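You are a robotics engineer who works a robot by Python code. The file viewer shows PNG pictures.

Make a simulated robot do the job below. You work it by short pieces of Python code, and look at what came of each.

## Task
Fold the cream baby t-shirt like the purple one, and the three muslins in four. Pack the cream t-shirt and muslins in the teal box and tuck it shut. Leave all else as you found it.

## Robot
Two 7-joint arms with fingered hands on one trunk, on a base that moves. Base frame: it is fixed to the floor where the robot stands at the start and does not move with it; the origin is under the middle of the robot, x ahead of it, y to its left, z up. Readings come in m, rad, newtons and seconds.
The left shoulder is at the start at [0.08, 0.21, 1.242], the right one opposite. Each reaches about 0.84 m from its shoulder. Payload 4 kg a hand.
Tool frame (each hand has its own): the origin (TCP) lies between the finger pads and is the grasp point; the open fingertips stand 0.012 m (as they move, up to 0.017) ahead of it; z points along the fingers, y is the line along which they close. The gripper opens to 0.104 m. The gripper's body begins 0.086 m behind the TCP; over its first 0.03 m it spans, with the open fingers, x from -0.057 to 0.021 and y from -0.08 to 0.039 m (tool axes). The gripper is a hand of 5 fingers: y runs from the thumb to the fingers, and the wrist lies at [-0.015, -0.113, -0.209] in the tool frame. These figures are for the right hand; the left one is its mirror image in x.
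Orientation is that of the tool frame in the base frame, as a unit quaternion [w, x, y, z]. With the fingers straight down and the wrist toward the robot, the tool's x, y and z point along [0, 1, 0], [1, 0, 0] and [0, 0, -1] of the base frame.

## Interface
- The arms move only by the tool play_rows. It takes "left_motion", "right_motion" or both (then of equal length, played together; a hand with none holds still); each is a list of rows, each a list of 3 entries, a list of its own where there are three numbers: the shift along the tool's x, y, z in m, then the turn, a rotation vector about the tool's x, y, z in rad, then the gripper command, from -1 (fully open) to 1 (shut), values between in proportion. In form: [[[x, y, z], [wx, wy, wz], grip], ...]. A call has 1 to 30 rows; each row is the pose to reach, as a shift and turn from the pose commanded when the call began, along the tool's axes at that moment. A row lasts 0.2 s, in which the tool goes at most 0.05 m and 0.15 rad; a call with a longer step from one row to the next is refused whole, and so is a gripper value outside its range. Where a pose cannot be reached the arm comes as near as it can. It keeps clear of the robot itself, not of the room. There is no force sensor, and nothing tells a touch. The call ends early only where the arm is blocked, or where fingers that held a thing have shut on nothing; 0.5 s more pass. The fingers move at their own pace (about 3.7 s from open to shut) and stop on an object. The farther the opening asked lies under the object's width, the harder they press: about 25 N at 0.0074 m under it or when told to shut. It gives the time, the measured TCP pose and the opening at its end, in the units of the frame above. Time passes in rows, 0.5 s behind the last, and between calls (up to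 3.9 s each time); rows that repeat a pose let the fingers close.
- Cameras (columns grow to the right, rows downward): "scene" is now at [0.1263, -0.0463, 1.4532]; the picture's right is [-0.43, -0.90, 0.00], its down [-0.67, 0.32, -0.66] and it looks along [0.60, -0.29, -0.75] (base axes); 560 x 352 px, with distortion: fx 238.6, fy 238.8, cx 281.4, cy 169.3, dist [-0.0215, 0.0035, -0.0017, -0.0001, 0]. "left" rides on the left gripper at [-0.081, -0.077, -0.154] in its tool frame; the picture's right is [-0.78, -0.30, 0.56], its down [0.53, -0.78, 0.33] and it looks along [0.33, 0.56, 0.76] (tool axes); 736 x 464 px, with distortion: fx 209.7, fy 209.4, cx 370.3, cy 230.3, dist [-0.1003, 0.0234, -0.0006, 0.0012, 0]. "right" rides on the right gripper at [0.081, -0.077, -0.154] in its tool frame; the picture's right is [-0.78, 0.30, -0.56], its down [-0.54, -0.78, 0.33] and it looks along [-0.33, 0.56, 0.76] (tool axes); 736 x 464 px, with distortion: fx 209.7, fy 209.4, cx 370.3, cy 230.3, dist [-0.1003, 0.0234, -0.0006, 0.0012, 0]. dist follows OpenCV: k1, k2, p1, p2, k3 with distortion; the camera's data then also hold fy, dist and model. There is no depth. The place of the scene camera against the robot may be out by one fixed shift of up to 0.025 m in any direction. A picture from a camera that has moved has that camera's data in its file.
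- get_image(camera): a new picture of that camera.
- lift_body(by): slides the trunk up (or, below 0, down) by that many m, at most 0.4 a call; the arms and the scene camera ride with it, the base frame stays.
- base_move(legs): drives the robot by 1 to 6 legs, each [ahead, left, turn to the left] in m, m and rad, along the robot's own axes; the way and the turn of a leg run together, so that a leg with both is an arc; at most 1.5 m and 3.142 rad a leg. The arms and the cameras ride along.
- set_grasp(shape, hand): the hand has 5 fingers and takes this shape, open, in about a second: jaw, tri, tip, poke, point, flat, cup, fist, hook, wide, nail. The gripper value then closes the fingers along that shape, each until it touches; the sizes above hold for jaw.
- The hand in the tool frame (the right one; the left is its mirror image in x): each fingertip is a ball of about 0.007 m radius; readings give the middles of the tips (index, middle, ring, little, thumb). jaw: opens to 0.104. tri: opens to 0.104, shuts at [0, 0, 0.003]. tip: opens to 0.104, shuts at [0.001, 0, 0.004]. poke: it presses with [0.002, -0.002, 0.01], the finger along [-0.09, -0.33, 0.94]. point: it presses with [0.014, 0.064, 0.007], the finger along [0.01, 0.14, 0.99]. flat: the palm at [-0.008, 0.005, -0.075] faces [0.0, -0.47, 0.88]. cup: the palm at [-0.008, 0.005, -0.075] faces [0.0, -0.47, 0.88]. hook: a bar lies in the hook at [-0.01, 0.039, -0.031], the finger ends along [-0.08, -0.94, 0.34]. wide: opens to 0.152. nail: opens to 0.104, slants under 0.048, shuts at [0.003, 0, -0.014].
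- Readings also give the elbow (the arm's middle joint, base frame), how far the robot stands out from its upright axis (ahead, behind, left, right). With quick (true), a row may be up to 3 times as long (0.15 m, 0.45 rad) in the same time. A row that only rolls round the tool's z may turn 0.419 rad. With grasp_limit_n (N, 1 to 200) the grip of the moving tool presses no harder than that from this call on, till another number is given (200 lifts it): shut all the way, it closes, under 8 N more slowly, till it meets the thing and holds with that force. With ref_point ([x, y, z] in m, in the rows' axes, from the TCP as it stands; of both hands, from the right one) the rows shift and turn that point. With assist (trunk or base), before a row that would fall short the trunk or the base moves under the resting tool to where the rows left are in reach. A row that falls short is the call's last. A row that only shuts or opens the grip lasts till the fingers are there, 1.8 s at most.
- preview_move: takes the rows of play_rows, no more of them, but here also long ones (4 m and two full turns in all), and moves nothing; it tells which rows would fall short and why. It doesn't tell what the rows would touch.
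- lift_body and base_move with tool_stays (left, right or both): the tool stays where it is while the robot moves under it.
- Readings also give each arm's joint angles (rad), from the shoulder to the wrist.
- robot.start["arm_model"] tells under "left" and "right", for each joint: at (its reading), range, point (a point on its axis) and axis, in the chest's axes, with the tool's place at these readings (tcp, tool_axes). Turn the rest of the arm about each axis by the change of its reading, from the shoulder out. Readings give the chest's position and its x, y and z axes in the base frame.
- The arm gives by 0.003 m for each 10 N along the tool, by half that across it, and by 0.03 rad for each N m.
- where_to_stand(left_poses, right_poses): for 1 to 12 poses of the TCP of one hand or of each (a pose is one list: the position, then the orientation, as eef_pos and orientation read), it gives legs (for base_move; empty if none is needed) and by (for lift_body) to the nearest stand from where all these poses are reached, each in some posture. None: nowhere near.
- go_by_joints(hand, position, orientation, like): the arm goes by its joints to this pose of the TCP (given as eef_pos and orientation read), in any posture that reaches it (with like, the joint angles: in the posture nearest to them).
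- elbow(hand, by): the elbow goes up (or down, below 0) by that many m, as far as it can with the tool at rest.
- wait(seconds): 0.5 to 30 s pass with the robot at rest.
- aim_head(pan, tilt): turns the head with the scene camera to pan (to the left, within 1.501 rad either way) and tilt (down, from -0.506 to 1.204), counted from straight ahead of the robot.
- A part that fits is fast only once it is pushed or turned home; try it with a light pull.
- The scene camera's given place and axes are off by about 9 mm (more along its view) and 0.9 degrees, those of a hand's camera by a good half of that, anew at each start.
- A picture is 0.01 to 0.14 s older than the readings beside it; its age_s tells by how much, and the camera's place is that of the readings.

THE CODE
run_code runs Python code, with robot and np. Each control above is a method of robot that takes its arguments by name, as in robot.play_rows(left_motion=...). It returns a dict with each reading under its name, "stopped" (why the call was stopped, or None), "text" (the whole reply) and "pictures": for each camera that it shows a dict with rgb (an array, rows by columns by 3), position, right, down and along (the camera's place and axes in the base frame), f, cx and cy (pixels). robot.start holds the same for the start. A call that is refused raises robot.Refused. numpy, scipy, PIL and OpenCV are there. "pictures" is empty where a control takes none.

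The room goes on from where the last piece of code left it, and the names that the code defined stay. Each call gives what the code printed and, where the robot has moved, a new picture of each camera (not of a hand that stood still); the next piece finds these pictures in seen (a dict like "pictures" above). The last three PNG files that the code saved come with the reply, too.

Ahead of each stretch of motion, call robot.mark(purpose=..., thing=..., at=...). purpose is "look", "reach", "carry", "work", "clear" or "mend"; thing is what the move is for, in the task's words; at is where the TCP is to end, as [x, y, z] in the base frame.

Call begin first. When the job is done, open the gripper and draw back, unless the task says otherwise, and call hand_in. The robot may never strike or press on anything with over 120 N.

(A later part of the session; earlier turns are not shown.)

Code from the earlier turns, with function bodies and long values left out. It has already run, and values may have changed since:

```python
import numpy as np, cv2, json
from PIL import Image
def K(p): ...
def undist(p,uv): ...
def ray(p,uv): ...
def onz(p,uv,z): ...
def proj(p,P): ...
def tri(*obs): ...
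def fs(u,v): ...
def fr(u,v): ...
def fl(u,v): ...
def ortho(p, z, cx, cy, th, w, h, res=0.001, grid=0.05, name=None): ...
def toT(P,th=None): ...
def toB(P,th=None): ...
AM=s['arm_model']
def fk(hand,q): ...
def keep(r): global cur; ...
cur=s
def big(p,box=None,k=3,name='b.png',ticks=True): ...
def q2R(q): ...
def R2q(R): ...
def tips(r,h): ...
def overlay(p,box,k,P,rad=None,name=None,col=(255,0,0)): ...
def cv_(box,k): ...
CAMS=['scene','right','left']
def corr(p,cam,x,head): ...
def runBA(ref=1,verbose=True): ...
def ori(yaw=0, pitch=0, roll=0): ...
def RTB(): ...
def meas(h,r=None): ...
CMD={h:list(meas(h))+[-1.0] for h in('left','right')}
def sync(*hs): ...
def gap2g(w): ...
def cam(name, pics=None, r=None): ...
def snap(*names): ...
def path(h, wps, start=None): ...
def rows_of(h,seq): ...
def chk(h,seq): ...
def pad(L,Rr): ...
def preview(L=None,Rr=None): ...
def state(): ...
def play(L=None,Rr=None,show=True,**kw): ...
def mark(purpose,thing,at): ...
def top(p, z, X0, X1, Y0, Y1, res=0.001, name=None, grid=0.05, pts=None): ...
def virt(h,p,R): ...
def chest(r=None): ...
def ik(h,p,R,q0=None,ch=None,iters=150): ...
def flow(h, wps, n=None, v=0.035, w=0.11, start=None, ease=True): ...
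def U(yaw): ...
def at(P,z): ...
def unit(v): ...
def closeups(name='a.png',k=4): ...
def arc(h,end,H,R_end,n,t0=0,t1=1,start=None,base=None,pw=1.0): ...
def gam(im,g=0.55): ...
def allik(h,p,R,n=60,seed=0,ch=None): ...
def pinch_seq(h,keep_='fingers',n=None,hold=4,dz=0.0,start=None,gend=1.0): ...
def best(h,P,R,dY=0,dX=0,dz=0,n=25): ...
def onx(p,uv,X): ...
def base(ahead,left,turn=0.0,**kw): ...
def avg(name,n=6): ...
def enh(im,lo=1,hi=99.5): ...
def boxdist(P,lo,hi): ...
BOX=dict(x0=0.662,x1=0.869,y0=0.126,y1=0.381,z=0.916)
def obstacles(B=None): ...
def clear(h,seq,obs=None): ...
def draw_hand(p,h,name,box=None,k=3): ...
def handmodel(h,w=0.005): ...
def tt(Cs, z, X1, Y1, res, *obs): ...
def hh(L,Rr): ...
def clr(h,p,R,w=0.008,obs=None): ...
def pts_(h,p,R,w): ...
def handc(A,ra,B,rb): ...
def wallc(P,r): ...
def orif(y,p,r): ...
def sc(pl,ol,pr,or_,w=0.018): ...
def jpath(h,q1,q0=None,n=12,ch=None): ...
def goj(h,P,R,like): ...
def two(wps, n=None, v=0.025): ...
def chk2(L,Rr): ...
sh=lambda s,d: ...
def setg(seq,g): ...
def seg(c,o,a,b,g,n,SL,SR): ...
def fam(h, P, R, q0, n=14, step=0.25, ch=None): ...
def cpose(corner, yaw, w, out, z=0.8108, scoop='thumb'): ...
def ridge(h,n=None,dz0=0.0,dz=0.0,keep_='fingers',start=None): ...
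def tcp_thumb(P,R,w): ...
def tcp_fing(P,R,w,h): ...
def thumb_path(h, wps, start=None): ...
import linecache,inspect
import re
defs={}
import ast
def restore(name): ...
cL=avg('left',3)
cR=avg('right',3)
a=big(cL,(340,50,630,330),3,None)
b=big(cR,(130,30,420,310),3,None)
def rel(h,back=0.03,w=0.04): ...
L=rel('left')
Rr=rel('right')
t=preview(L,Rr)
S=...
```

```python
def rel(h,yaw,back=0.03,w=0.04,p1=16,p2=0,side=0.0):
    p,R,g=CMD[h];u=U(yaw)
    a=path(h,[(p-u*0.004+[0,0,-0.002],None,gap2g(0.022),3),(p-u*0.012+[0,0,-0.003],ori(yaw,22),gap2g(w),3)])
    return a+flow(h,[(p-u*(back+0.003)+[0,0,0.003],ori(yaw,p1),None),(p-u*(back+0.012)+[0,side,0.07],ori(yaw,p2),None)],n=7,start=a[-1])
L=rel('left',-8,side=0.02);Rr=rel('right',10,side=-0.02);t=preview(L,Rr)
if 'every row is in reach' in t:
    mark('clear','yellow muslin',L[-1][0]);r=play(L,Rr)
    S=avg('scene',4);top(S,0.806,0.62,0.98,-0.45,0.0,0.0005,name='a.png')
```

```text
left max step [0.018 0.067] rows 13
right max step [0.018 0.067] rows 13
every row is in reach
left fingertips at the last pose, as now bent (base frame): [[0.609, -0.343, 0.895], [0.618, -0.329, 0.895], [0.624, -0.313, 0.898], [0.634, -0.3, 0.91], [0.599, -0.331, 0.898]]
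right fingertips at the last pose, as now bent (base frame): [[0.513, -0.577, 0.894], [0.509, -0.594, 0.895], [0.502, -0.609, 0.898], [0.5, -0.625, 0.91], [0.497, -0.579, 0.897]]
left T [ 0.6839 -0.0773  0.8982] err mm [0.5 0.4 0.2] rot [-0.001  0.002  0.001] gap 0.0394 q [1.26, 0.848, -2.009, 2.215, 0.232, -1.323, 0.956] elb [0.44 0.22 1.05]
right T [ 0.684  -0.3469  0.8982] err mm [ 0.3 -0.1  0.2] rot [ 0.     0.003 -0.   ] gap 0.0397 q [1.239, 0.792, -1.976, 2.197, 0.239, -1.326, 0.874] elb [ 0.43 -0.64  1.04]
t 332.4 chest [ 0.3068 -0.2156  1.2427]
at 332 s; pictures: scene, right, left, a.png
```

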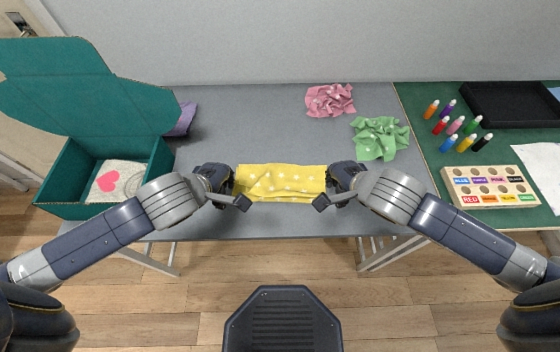

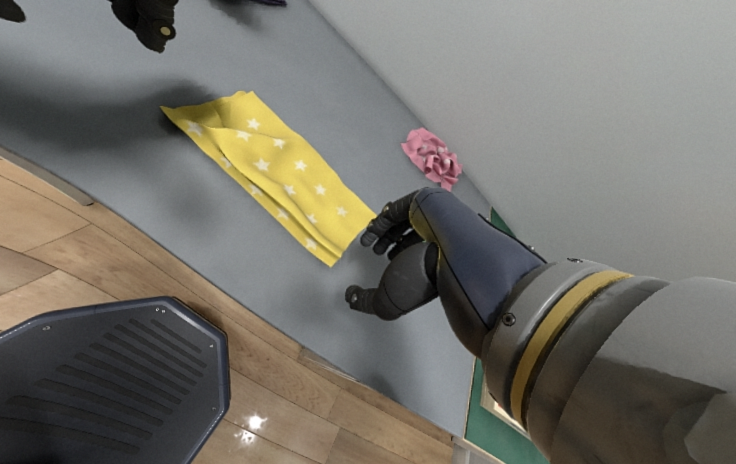

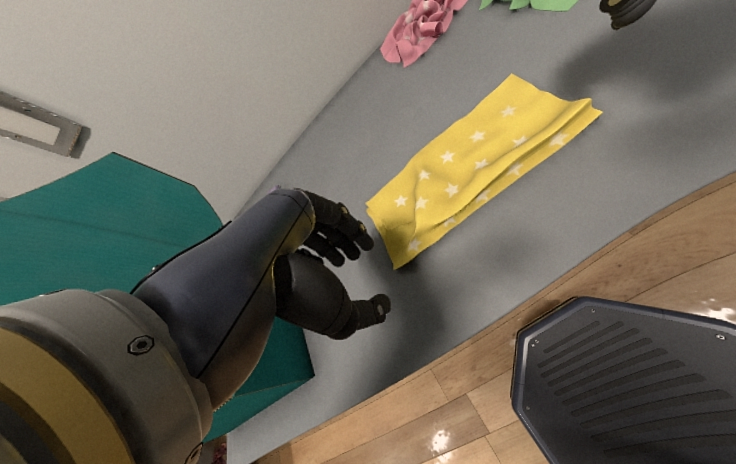

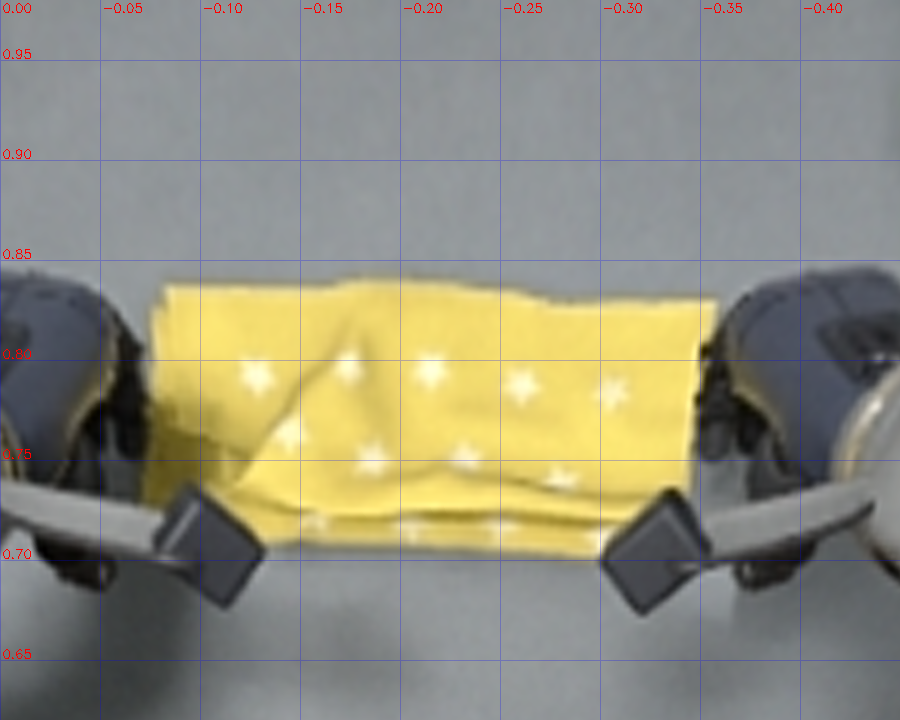

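```python
cL=avg('left',4);cR=avg('right',4)
a=big(cL,(350,55,620,285),3.5,None);b=big(cR,(145,65,395,295),3.5,None);Image.fromarray(np.hstack([a,b])).save('b.png')
a=top(cL,0.805,0.66,0.88,-0.40,-0.04,0.0004);b=top(cR,0.805,0.66,0.88,-0.40,-0.04,0.0004);Image.fromarray(np.vstack([a,b])).save('a.png')
```

```text
at 332 s; pictures: b.png, a.png
```

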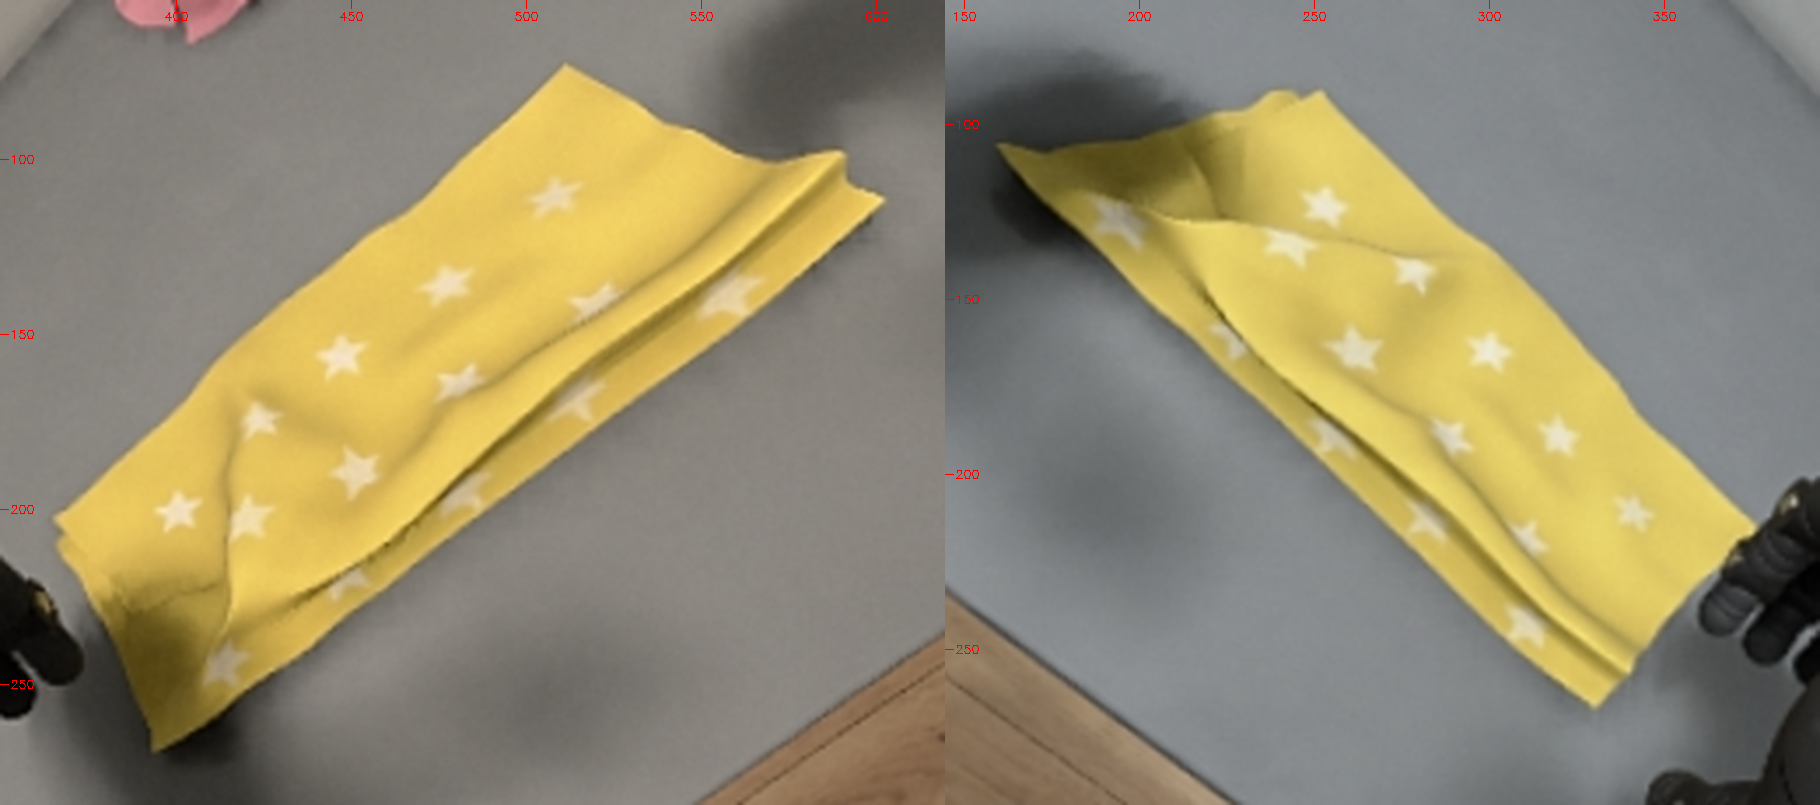

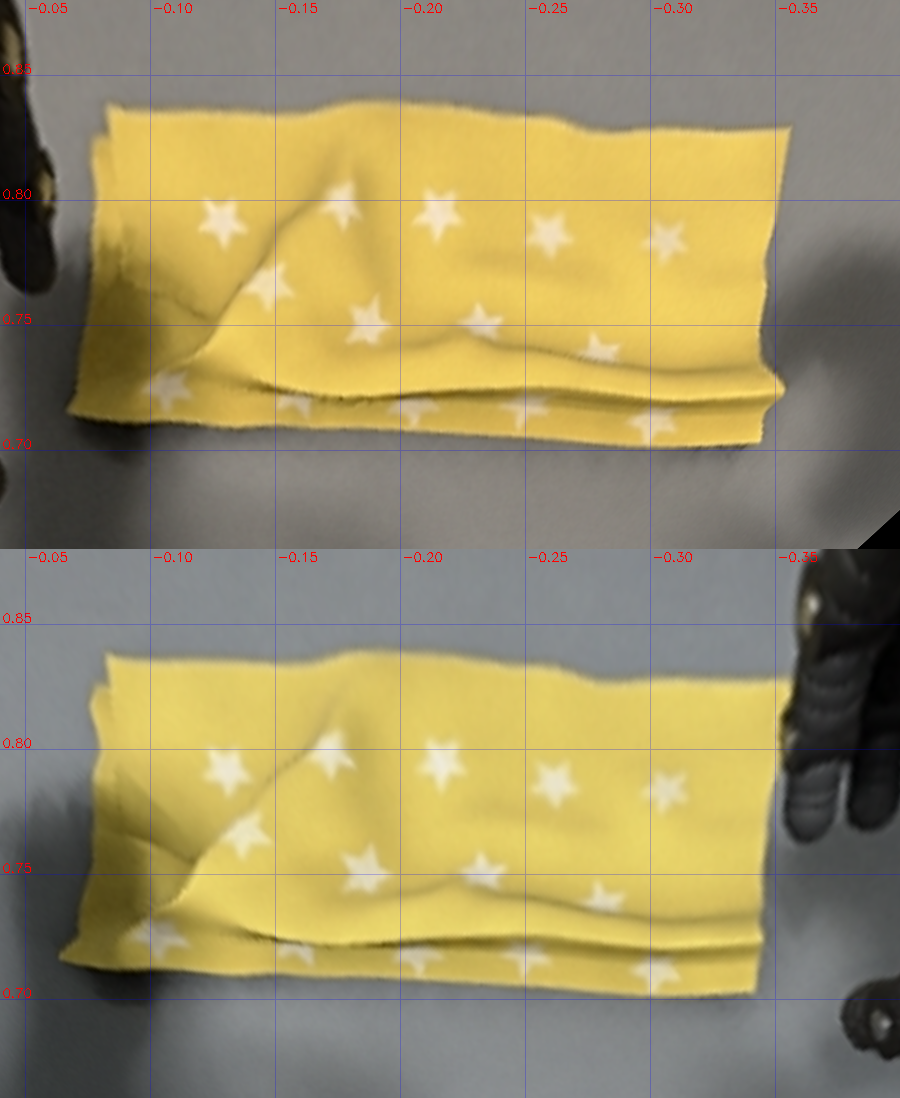

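```python
for yl,yr in((-94,86),(-90,88),(-86,90),(-82,90),(-78,90)):
  for sp in(0.085,0.094):
    for w in (0.056,):
        L=[(np.array([0.725,-0.209,0.812]),ori(yl,0),gap2g(w))];Rr=[(np.array([0.725+sp,-0.217,0.812]),ori(yr,0),gap2g(w))]
        print(yl,yr,sp,hh(L,Rr),hh(setg(L,1),setg(Rr,1)))
for h,P,yw in(('left',[0.725,-0.209,0.812],-88),('right',[0.819,-0.217,0.812],88)):
    q=np.array(cur[h+'_joint angles'])
    for a in allik(h,P,ori(yw,0),n=20)[:4]: print(h,round(a[0],2),a[1].round(2),a[2][3].round(2))
print(np.array(AM['left']['range']).T,np.array(AM['right']['range']).T)
```

```text
-94 86 0.085 (0.009, 0) (0.009, 0)
-94 86 0.094 (0.018, 0) (0.018, 0)
-90 88 0.085 (0.009, 0) (0.009, 0)
-90 88 0.094 (0.018, 0) (0.018, 0)
-86 90 0.085 (0.008, 0) (0.008, 0)
-86 90 0.094 (0.017, 0) (0.017, 0)
-82 90 0.085 (0.007, 0) (0.007, 0)
-82 90 0.094 (0.016, 0) (0.016, 0)
-78 90 0.085 (0.007, 0) (0.007, 0)
-78 90 0.094 (0.015, 0) (0.015, 0)
left 0.71 [ 0.52  0.49 -1.1   1.44  0.97 -1.3  -1.  ] [0.49 0.07 0.97]
left 0.55 [ 0.18  0.34 -0.56  1.44  0.76 -1.45 -1.13] [0.47 0.02 0.95]
left 0.54 [ 0.11  0.32 -0.46  1.44  0.74 -1.47 -1.15] [0.46 0.01 0.95]
left 0.53 [ 0.07  0.32 -0.41  1.44  0.72 -1.48 -1.16] [0.46 0.01 0.95]
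right 0.65 [ 0.04  0.66 -0.5   0.99  0.9  -1.35 -1.23] [ 0.55 -0.44  1.  ]
right 0.64 [ 0.    0.65 -0.43  0.99  0.86 -1.37 -1.25] [ 0.55 -0.44  0.99]
right 0.61 [-0.05  0.64 -0.33  0.99  0.81 -1.4  -1.27] [ 0.55 -0.43  0.99]
right 0.53 [ 0.28  1.3  -2.03  0.99 -0.83  0.68  1.88] [ 0.66 -0.52  1.17]
[[-1.8675 -1.1519 -2.5656  0.0349 -2.8623 -2.0071 -3.002 ]
 [ 1.8675  2.1642  2.5656  2.5656  2.8623  2.0071  3.002 ]] [[-1.8675 -1.1519 -2.5656  0.0349 -2.8623 -2.0071 -3.002 ]
 [ 1.8675  2.1642  2.5656  2.5656  2.8623  2.0071  3.002 ]]
at 332 s; pictures: none, as the robot has not moved
```

```python
w2=0.056;g2w=gap2g(w2);yl,yr=-91,87
PL=np.array([0.724,-0.2095,0.8125]);PR=np.array([0.812,-0.2165,0.8122])
L=flow('left',[(np.array([0.70,-0.14,0.89]),ori(-55,2),g2w),(PL+[0,0,0.035],ori(yl,0),None),(PL+[0,0,0.008],None,None)],n=18)
Rr=flow('right',[(np.array([0.78,-0.29,0.89]),ori(55,2),g2w),(PR+[0,0,0.035],ori(yr,0),None),(PR+[0,0,0.008],None,None)],n=18)
t=preview(L,Rr);print(hh(L,Rr),clear('left',L))
if 'every row is in reach' in t and hh(L,Rr)[0]>0.006:
    mark('reach','yellow muslin, middle of the strip',PL);play(L,Rr)
    cL=avg('left',3);cR=avg('right',3)
    a=big(cL,(270,170,520,420),3.5,None);b=big(cR,(220,170,470,420),3.5,None);Image.fromarray(np.hstack([a,b])).save('b.png')
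    print(toT(tips(cur,'left'))[[0,1,4]],toT(tips(cur,'right'))[[0,1,4]])
```

```text
left max step [0.019 0.104] rows 18
right max step [0.018 0.097] rows 18
every row is in reach
left fingertips at the last pose, as now bent (base frame): [[0.574, -0.492, 0.817], [0.589, -0.499, 0.817], [0.604, -0.506, 0.821], [0.618, -0.514, 0.833], [0.601, -0.444, 0.818]]
right fingertips at the last pose, as now bent (base frame): [[0.675, -0.482, 0.816], [0.69, -0.489, 0.816], [0.705, -0.496, 0.82], [0.72, -0.5, 0.832], [0.657, -0.534, 0.817]]
(0.01, 13) {}
left T [ 0.7246 -0.2091  0.8202] err mm [ 0.6  0.4 -0.3] rot [-0.001 -0.004 -0.003] gap 0.0549 q [0.578, 1.141, -1.895, 1.457, 1.655, -0.724, -0.846] elb [0.61 0.16 1.12]
right T [ 0.8124 -0.2162  0.8199] err mm [ 0.4  0.3 -0.3] rot [-0.004  0.001 -0.005] gap 0.0549 q [0.38, 1.047, -1.571, 1.079, 1.662, -0.916, -1.03] elb [ 0.62 -0.54  1.09]
t 337.0 chest [ 0.3083 -0.2156  1.2426]
[[ 0.7186 -0.2435  0.8163]
 [ 0.7353 -0.2436  0.8161]
 [ 0.7248 -0.1743  0.8173]] [[ 0.8072 -0.1819  0.8157]
 [ 0.8247 -0.1828  0.8164]
 [ 0.8106 -0.252   0.8164]]
at 337 s; pictures: scene, right, left, b.png
```

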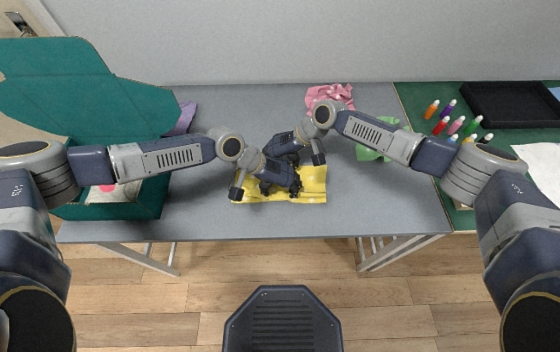

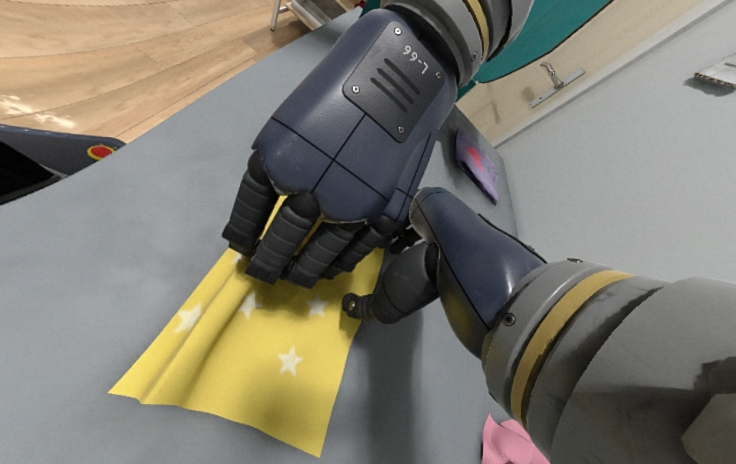

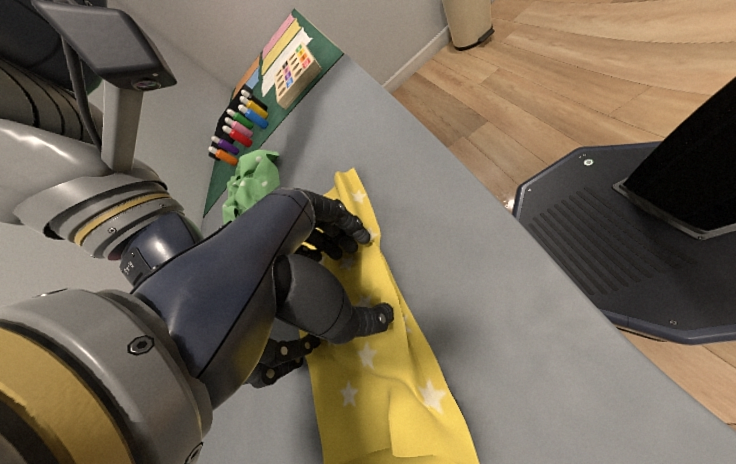

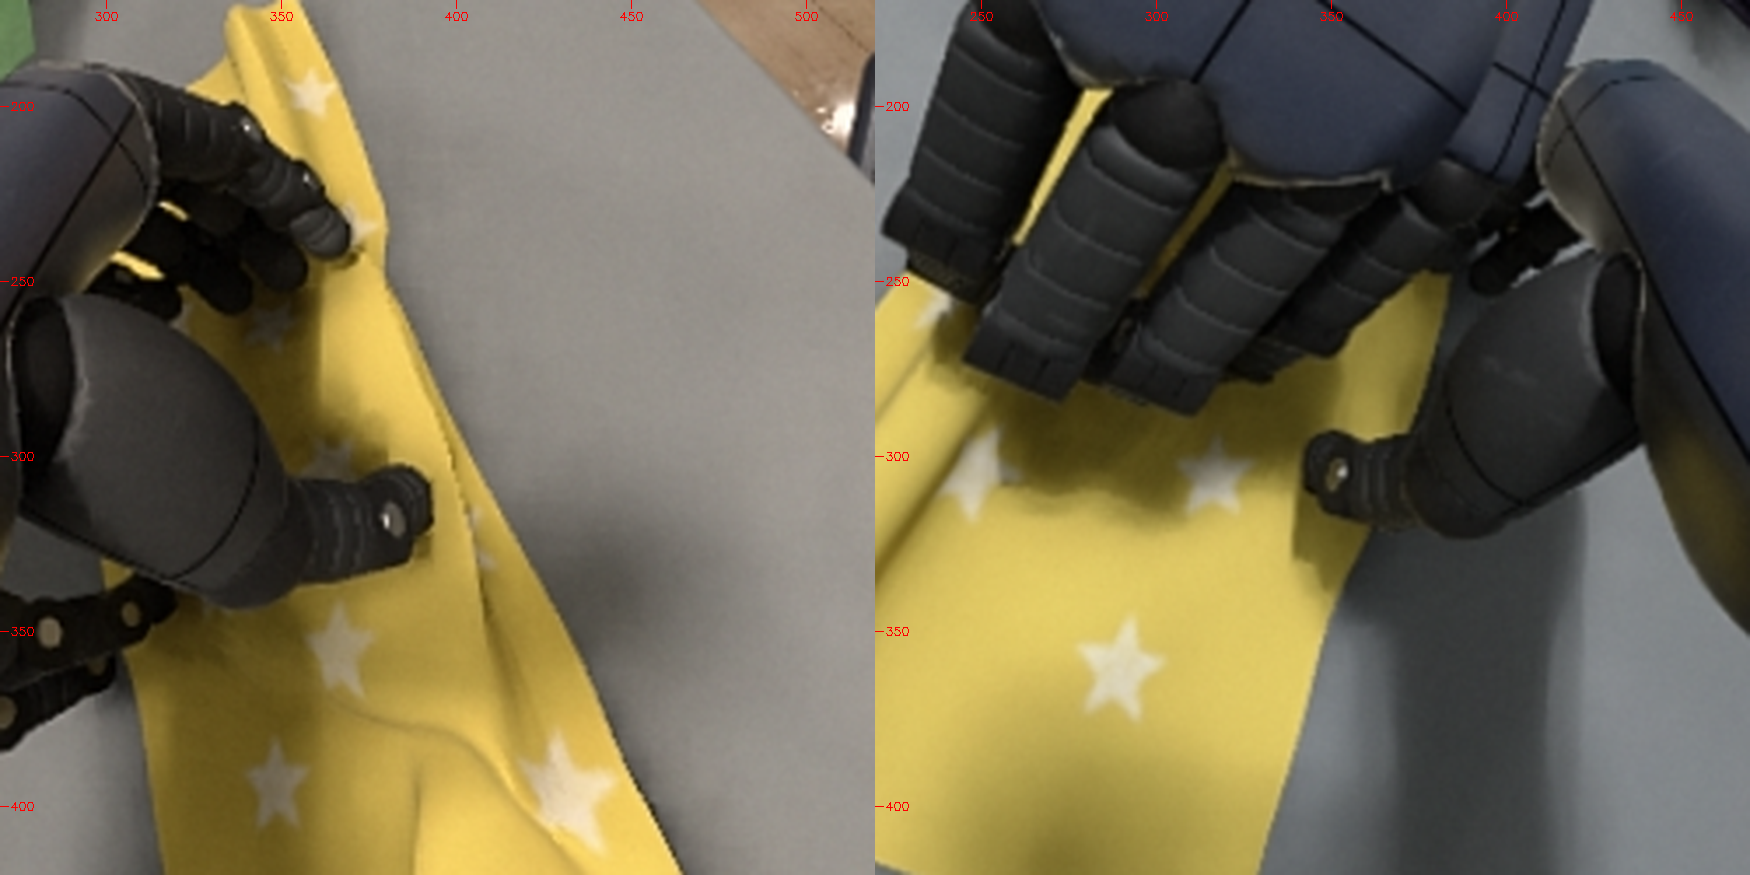

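```python
L=path('left',[(at(PL,0.8122),None,None,3)]);Rr=path('right',[(at(PR,0.8118),None,None,3)])
play(L,Rr)
print(toT(tips(cur,'left'))[[0,1,4]],toT(tips(cur,'right'))[[0,1,4]])
```

```text
left T [ 0.7243 -0.209   0.813 ] err mm [0.3 0.5 0.8] rot [-0.003 -0.004 -0.005] gap 0.0558 q [0.578, 1.122, -1.897, 1.44, 1.651, -0.717, -0.866] elb [0.61 0.16 1.12]
right T [ 0.8127 -0.2166  0.8132] err mm [ 0.7 -0.1  1.4] rot [-0.006 -0.001 -0.005] gap 0.0552 q [0.375, 1.033, -1.567, 1.058, 1.662, -0.911, -1.052] elb [ 0.61 -0.54  1.09]
t 338.2 chest [ 0.3079 -0.2155  1.2427]
[[ 0.7177 -0.2436  0.8097]
 [ 0.735  -0.2435  0.809 ]
 [ 0.7243 -0.1728  0.8098]] [[ 0.8075 -0.1823  0.8091]
 [ 0.8252 -0.1808  0.8089]
 [ 0.8109 -0.2524  0.8096]]
at 338 s; pictures: scene, right, left
```

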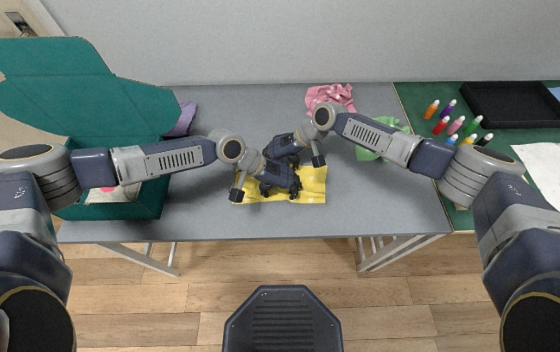

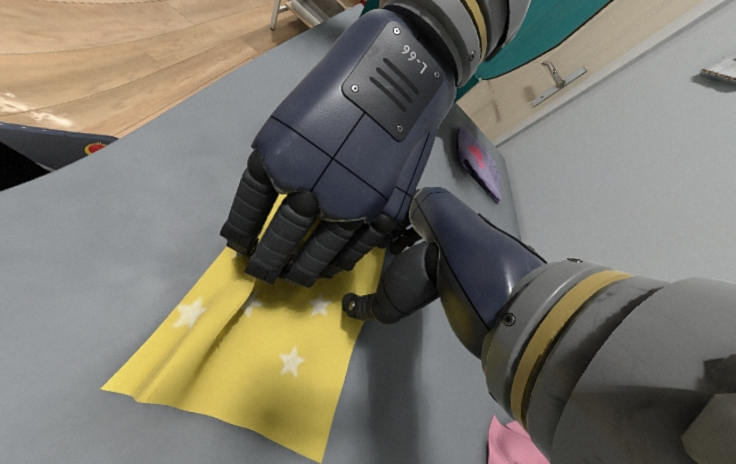

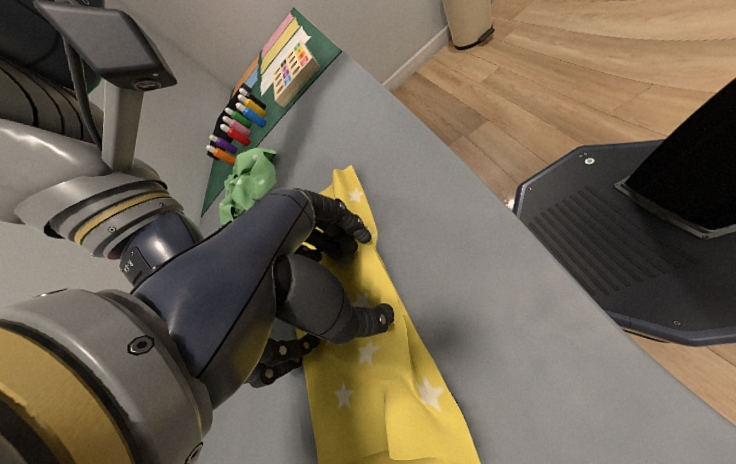

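```python
L=path('left',[(at(PL,0.8112),None,None,1)]);Rr=path('right',[(at(PR,0.8111),None,None,1)])
L+=ridge('left',keep_='mid',dz=-0.0005,start=L[-1]);Rr+=ridge('right',keep_='mid',dz=-0.0005,start=Rr[-1])
mark('work','fold the yellow muslin in four',PL);play(L,Rr,grasp_limit_n=9)
cL=avg('left',3);cR=avg('right',3);S=avg('scene',3)
a=big(cL,(270,170,520,420),3.5,None);b=big(cR,(120,170,420,420),3.5,None);Image.fromarray(np.hstack([a,b])).save('b.png')
top(S,0.805,0.66,0.88,-0.40,-0.04,0.0004,name='a.png');print(toT(tips(cur,'left'))[[0,1,4]],toT(tips(cur,'right'))[[0,1,4]])
```

```text
left T [ 0.7243 -0.2097  0.8124] err mm [ 0.3 -0.2  1.7] rot [-0.002 -0.002 -0.005] gap 0.0136 q [0.576, 1.121, -1.897, 1.436, 1.649, -0.717, -0.864] elb [0.61 0.16 1.12]
right T [ 0.8123 -0.2167  0.813 ] err mm [ 0.3 -0.2  2.4] rot [-0.002  0.    -0.005] gap 0.0124 q [0.374, 1.033, -1.567, 1.056, 1.66, -0.911, -1.049] elb [ 0.61 -0.54  1.09]
t 343.8 chest [ 0.3074 -0.2157  1.2427]
[[ 0.7185 -0.2223  0.8095]
 [ 0.7356 -0.2225  0.81  ]
 [ 0.7249 -0.2035  0.8112]] [[ 0.8066 -0.205   0.8099]
 [ 0.8239 -0.2025  0.8091]
 [ 0.8111 -0.2221  0.812 ]]
at 344 s; pictures: scene, right, left, b.png, a.png
```

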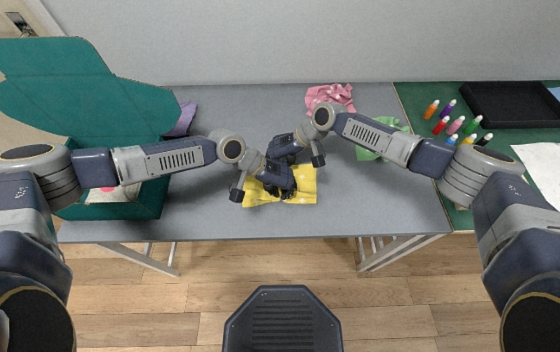

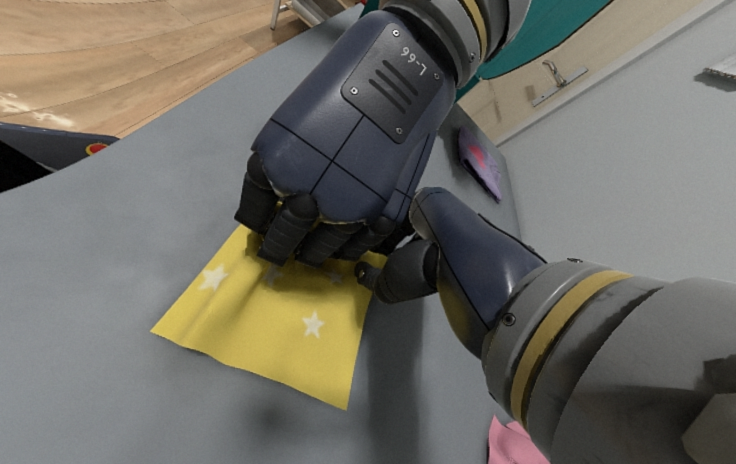

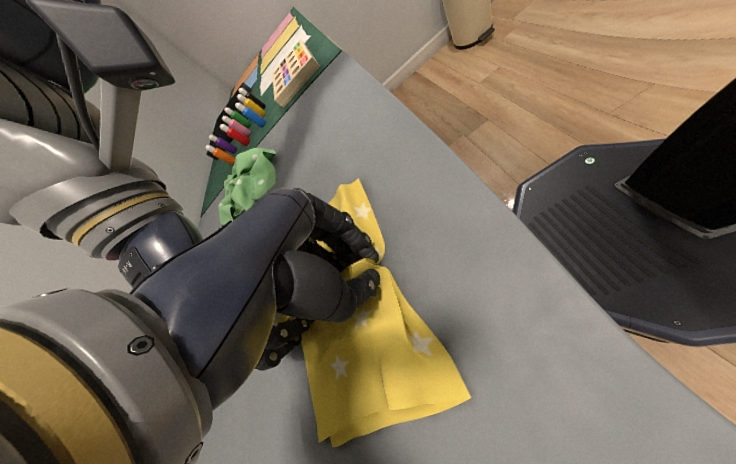

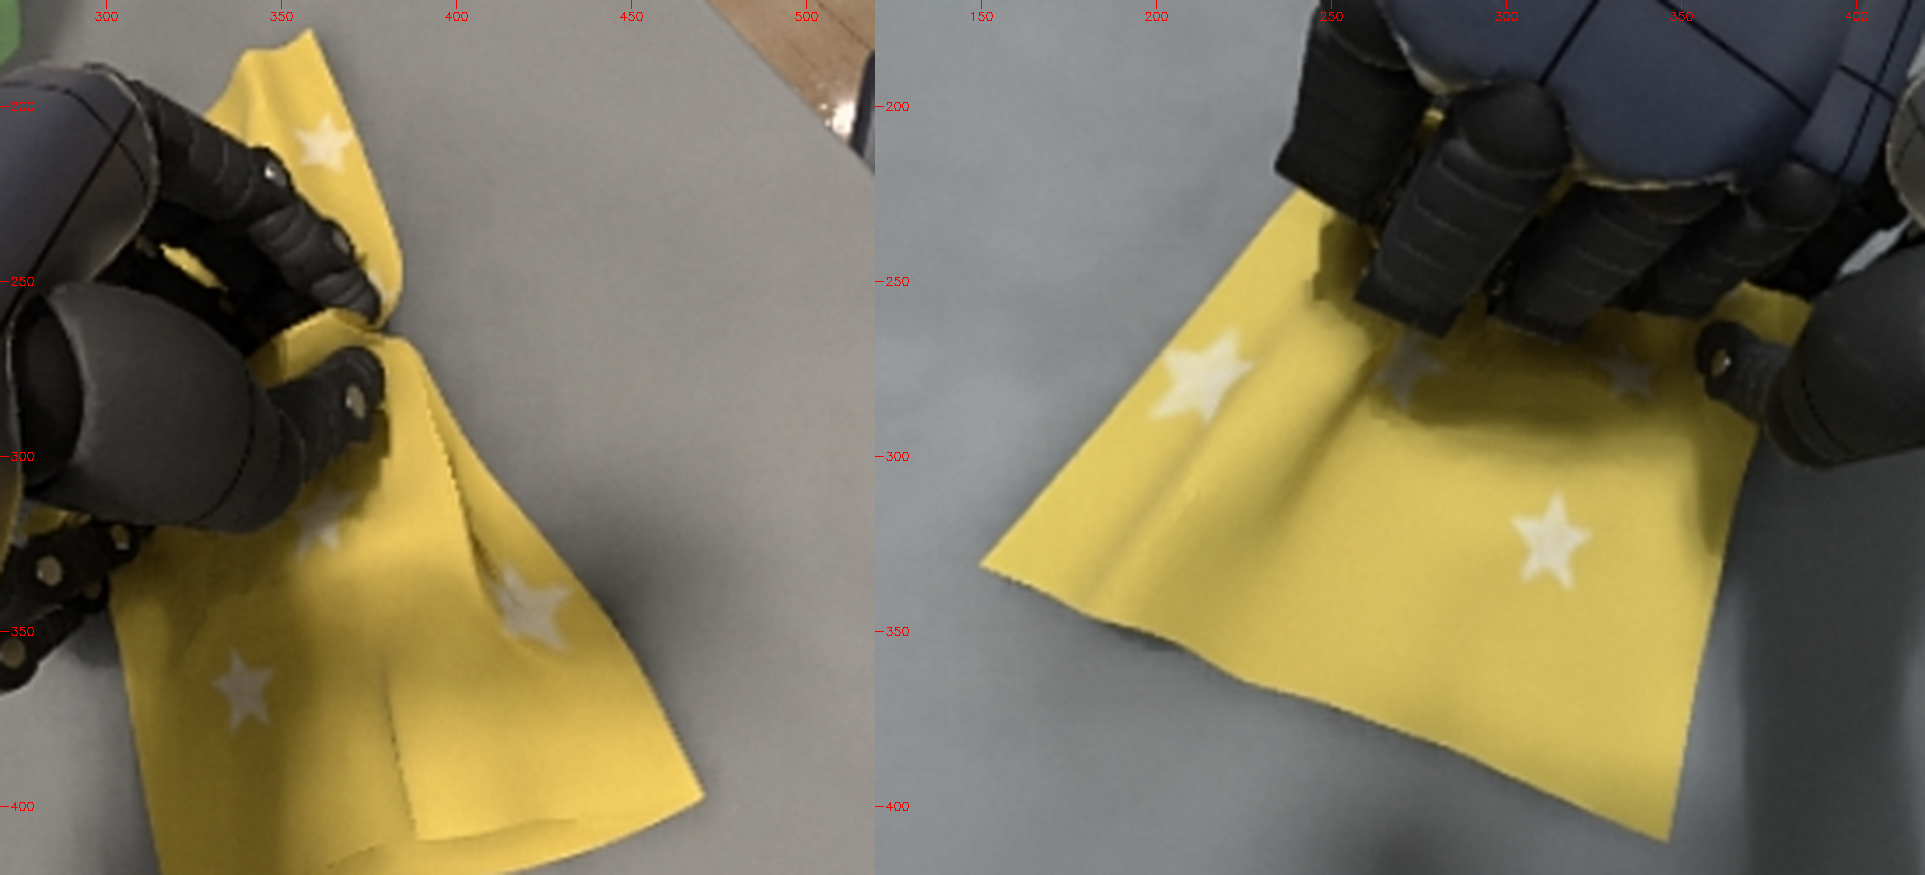

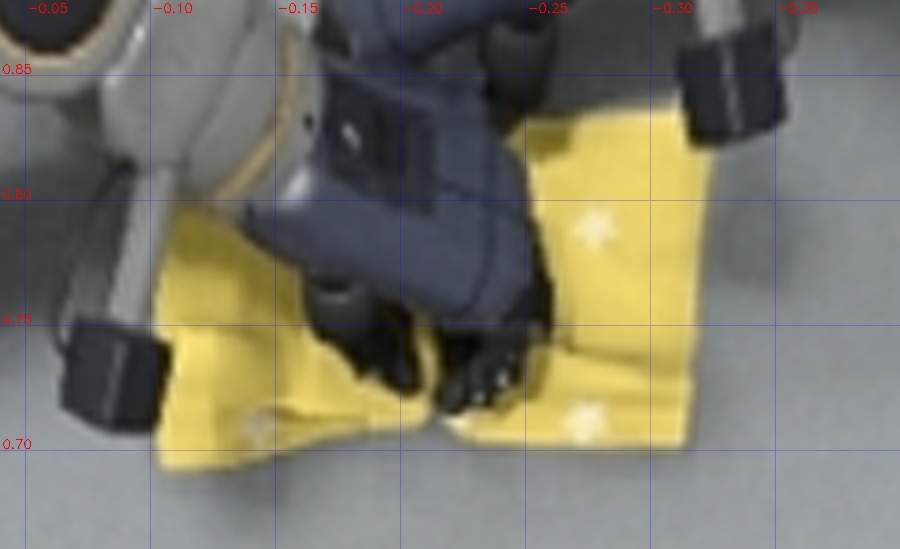

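```python
o=np.array([0.089,-0.007,0]);c0=(CMD['left'][0]+CMD['right'][0])/2
L,Rr=two([(c0+[0,0,0.07],o,(-90,2),(87,-1)),(c0+[-0.004,0.012,0.17],[0.091,-0.005,0],(-86,8),(88,-5))],v=0.018)
t=preview(L,Rr);print(hh(L,Rr))
if 'every row is in reach' in t and hh(L,Rr)[0]>0.006:
    play(L,Rr)
    cL=avg('left',3);cR=avg('right',3);S=avg('scene',3)
    a=gam(big(cL,(270,170,520,420),3.5,None));b=gam(big(cR,(170,170,470,420),3.5,None));Image.fromarray(np.hstack([a,b])).save('b.png')
    big(S,(210,110,350,240),7,'a.png')
```

```text
left max step [0.019 0.024] rows 11
right max step [0.019 0.014] rows 11
every row is in reach
left fingertips at the last pose, as now bent (base frame): [[0.579, -0.467, 0.979], [0.595, -0.473, 0.98], [0.612, -0.476, 0.981], [0.626, -0.48, 0.994], [0.591, -0.452, 0.979]]
right fingertips at the last pose, as now bent (base frame): [[0.671, -0.483, 0.977], [0.687, -0.488, 0.977], [0.7, -0.498, 0.98], [0.715, -0.501, 0.992], [0.668, -0.5, 0.98]]
(0.012, 0)
left T [ 0.7191 -0.1975  0.981 ] err mm [0.6 1.  0.3] rot [0.002 0.002 0.   ] gap 0.0112 q [0.771, 1.382, -1.677, 1.787, 1.798, -0.829, -0.642] elb [0.59 0.21 1.19]
right T [ 0.8093 -0.2033  0.9819] err mm [-0.2  0.2  1.2] rot [ 0.001 -0.001 -0.003] gap 0.0071 q [0.353, 1.386, -1.473, 1.292, 1.707, -1.162, -0.686] elb [ 0.65 -0.55  1.18]
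t 346.6 chest [ 0.3082 -0.2152  1.2423]
at 348 s; pictures: scene, right, left, b.png, a.png
```

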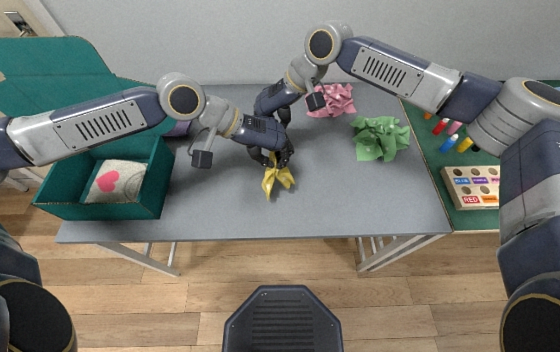

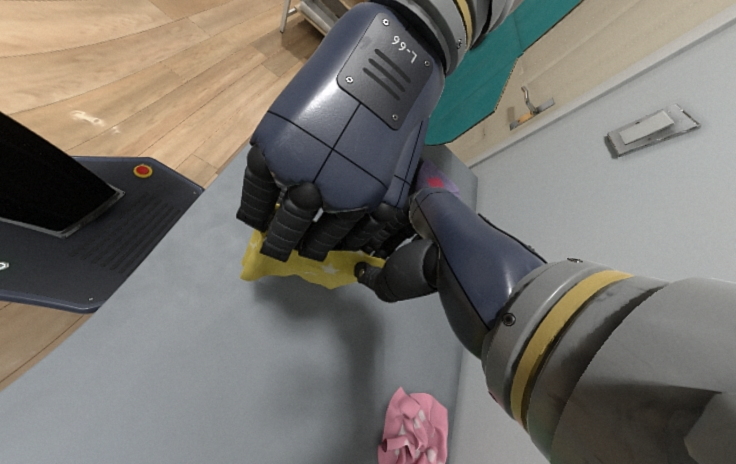

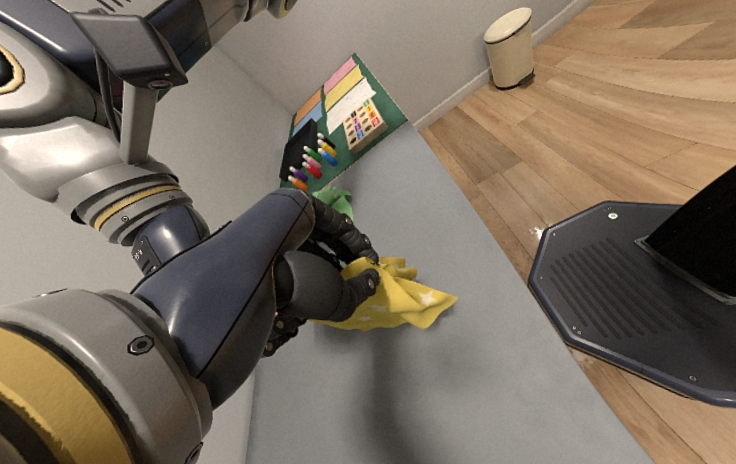

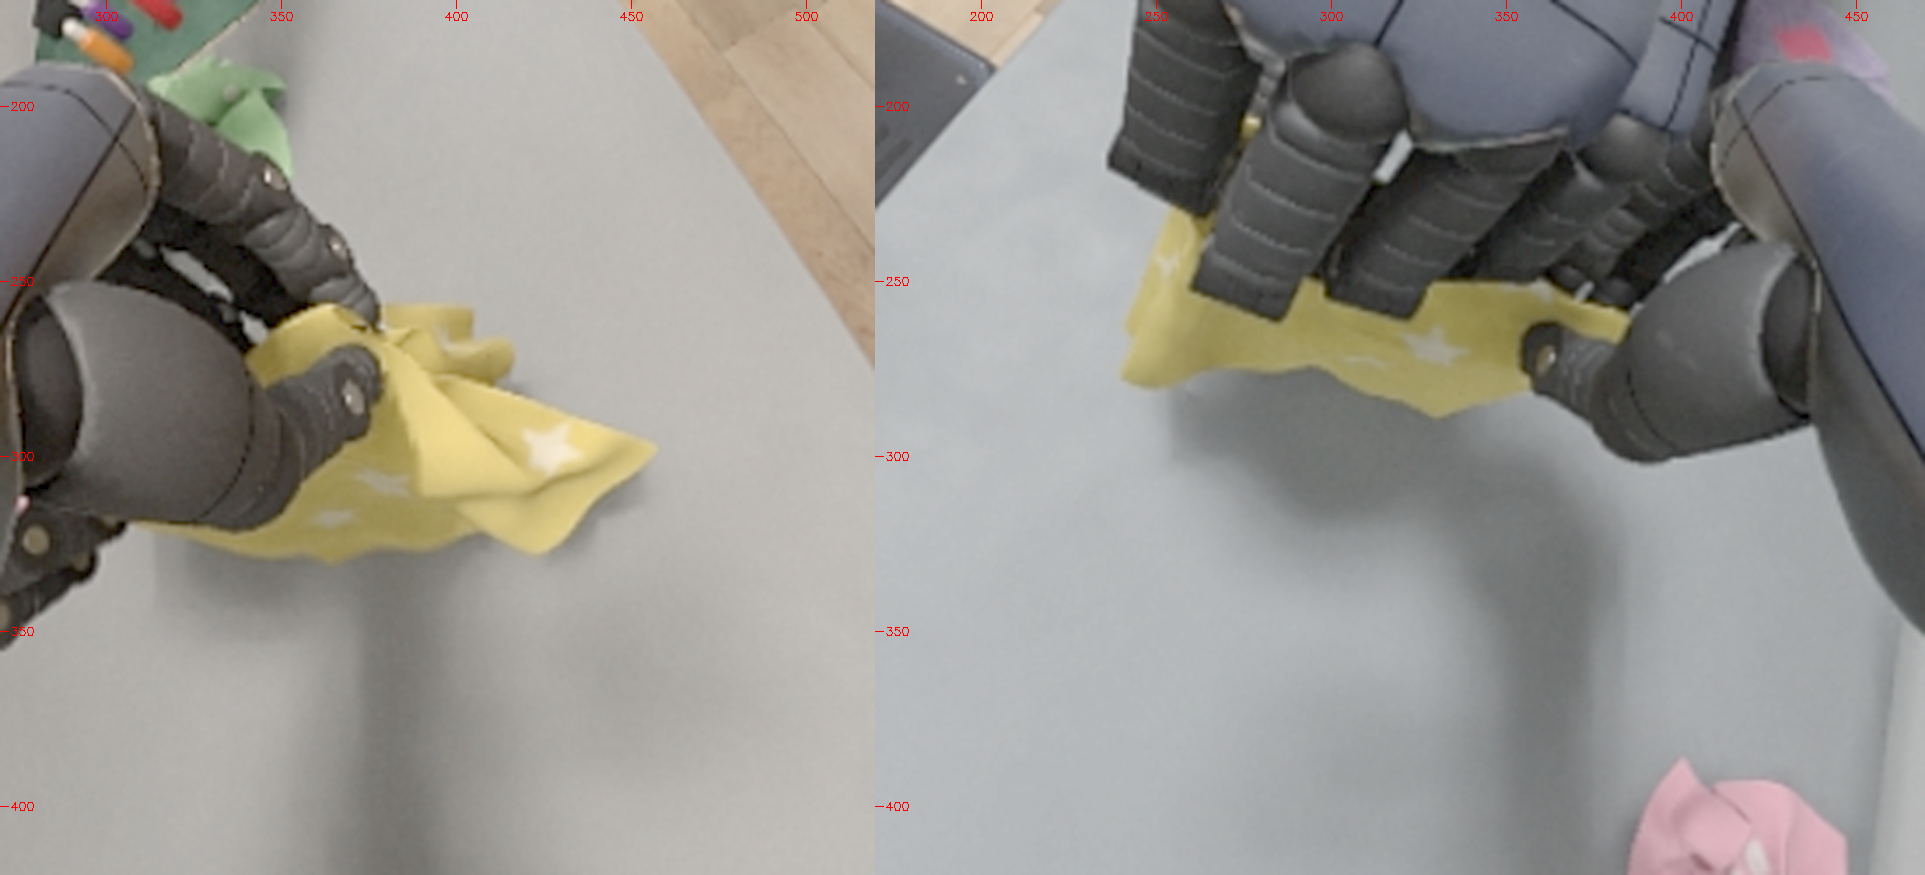

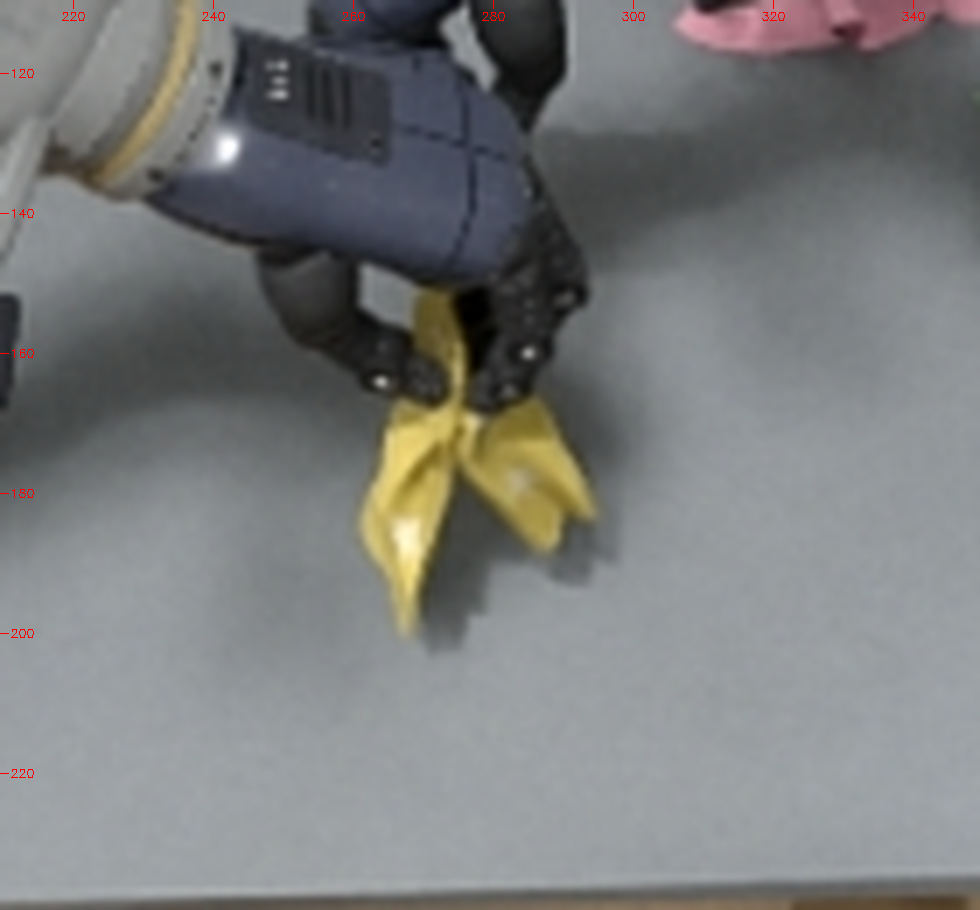

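```python
print(tri((cL,(457,298)),(S,(267.5,200.5))))
print(tri((cL,(416,270)),(S,(288,188))),tri((cL,(404,258)),(S,(294.5,183.5))))
print(tri((cR,(240,278)),(S,(294.5,183.5))),tri((cR,(241,262)),(S,(288,188))))
print(tri((cL,(424,328)),(S,(261,185))))
for n,c,uv in(('R',cR,(330,289)),('L',cL,(365,331))): print(n,[onz(c,uv,z).round(3) for z in (0.86,0.87,0.88)])
```

```text
(array([ 0.6793, -0.1801,  0.8761]), [0.0003, 0.0003])
(array([ 0.7145, -0.2328,  0.8743]), [0.0002, 0.0002]) (array([ 0.7205, -0.2494,  0.8871]), [0.0003, 0.0003])
(array([ 0.7191, -0.2509,  0.8897]), [0.0016, 0.0016]) (array([ 0.7107, -0.2343,  0.8808]), [0.0019, 0.0019])
(array([ 0.7257, -0.1625,  0.8748]), [0.0014, 0.0014])
R [array([ 0.827, -0.214,  0.86 ]), array([ 0.823, -0.216,  0.87 ]), array([ 0.82 , -0.218,  0.88 ])]
L [array([ 0.82 , -0.188,  0.86 ]), array([ 0.813, -0.185,  0.87 ]), array([ 0.805, -0.182,  0.88 ])]
at 348 s; pictures: none, as the robot has not moved
```

```python
o=[0.091,0,0];DB=np.array([0.03,0.325,0])
carry=[([0.74,-0.16,1.03],[0.091,-0.003,0],(-81,15),(90,-8,-3)),([0.718,-0.10,1.065],o,(-78,18,3),(92,-9,-6))]
lay=[([0.750,0.32,1.05],o,(-77,16,3),(92,-6,-6)),([0.754,0.348,0.99],[0.091,0,0.006],(-77,4,5),(93,2,-7)),([0.754,0.350,0.94],[0.091,0,0.006],(-77,-8,5),(93,9,-7)),
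([0.754,0.325,0.924],[0.091,0,0.004],(-78,-12,6),(94,12,-7)),([0.754,0.285,0.912],[0.091,0,0.002],(-79,-13,7),(95,10,-7)),([0.754,0.245,0.878],o,(-79,-12,7),(95,4,-7)),([0.754,0.218,0.845],o,(-79,-6,7),(95,-6,-7))]
L,Rr=two(carry+[(np.array(c)-DB,o_,a,b) for c,o_,a,b in lay])
t=preview(L,Rr);n0=len(two(carry)[0]);print(hh(L,Rr),chk2(sh(L[n0:],DB),sh(Rr[n0:],DB)))
```

```text
left max step [0.035 0.118] rows 22
right max step [0.031 0.07 ] rows 22
every row is in reach
left fingertips at the last pose, as now bent (base frame): [[0.58, -0.367, 0.84], [0.596, -0.371, 0.842], [0.612, -0.372, 0.848], [0.624, -0.378, 0.861], [0.588, -0.352, 0.846]]
right fingertips at the last pose, as now bent (base frame): [[0.669, -0.38, 0.839], [0.685, -0.384, 0.842], [0.698, -0.393, 0.848], [0.712, -0.393, 0.861], [0.669, -0.396, 0.844]]
(0.008, 13) [0.0197 0.0082 0.0084]
at 348 s; pictures: scene
```

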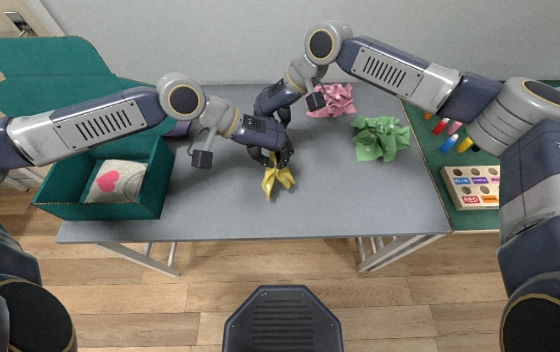

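```python
L,Rr=two(carry);mark('carry','folded yellow muslin into the teal box',(0.754,0.218,0.845));play(L,Rr)
print([chk2(sh([CMD['left']],DB*f),sh([CMD['right']],DB*f)) for f in(0.5,0.75,1)])
base(0.03,0.325)
C={n:avg(n,3) for n in CAMS}
B=BOX;BOXP=np.array([[B['x0'],B['y0'],.916],[B['x1'],B['y0'],.916],[B['x1'],B['y1'],.916],[B['x0'],B['y1'],.916],[B['x0'],B['y0'],.801],[B['x0'],B['y1'],.801],[.865,.137,.804],[.865,.371,.804],[.665,.137,.804],[.665,.371,.804]])
overlay(C['scene'],(100,20,420,300),4,BOXP,name='a.png');overlay(C['left'],(250,150,600,464),3,BOXP,name='b.png');
```

```text
left T [ 0.6731 -0.0996  1.0647] err mm [ 0.6  0.4 -0.3] rot [ 0.004 -0.004  0.002] gap 0.0112 q [1.344, 1.375, -1.489, 2.101, 2.012, -0.946, -0.77] elb [0.44 0.28 1.18]
right T [ 0.7634 -0.0996  1.0655] err mm [-0.1  0.4  0.5] rot [0.    0.005 0.002] gap 0.0071 q [0.066, 1.632, -1.452, 1.312, 1.695, -1.211, -0.41] elb [ 0.68 -0.47  1.25]
t 349.5 chest [ 0.3081 -0.2147  1.2377]
[array([0.1184, 0.0343, 0.0103]), array([0.1104, 0.0268, 0.0103]), array([0.1029, 0.0193, 0.0103])]
left T [0.7055 0.2199 1.0649] err mm [0. 0. 0.] rot [0. 0. 0.] gap 0.0112 q [1.342, 1.377, -1.491, 2.103, 2.011, -0.944, -0.766] elb [0.47 0.61 1.18]
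right T [0.7959 0.22   1.0659] err mm [0. 0. 0.] rot [0. 0. 0.] gap 0.0071 q [0.066, 1.63, -1.452, 1.316, 1.693, -1.211, -0.415] elb [ 0.71 -0.15  1.25]
t 352.2 chest [0.3404 0.1056 1.2379]
[0.3518, -0.0301, -0.405]
at 354 s; pictures: scene, right, left, a.png, b.png
```

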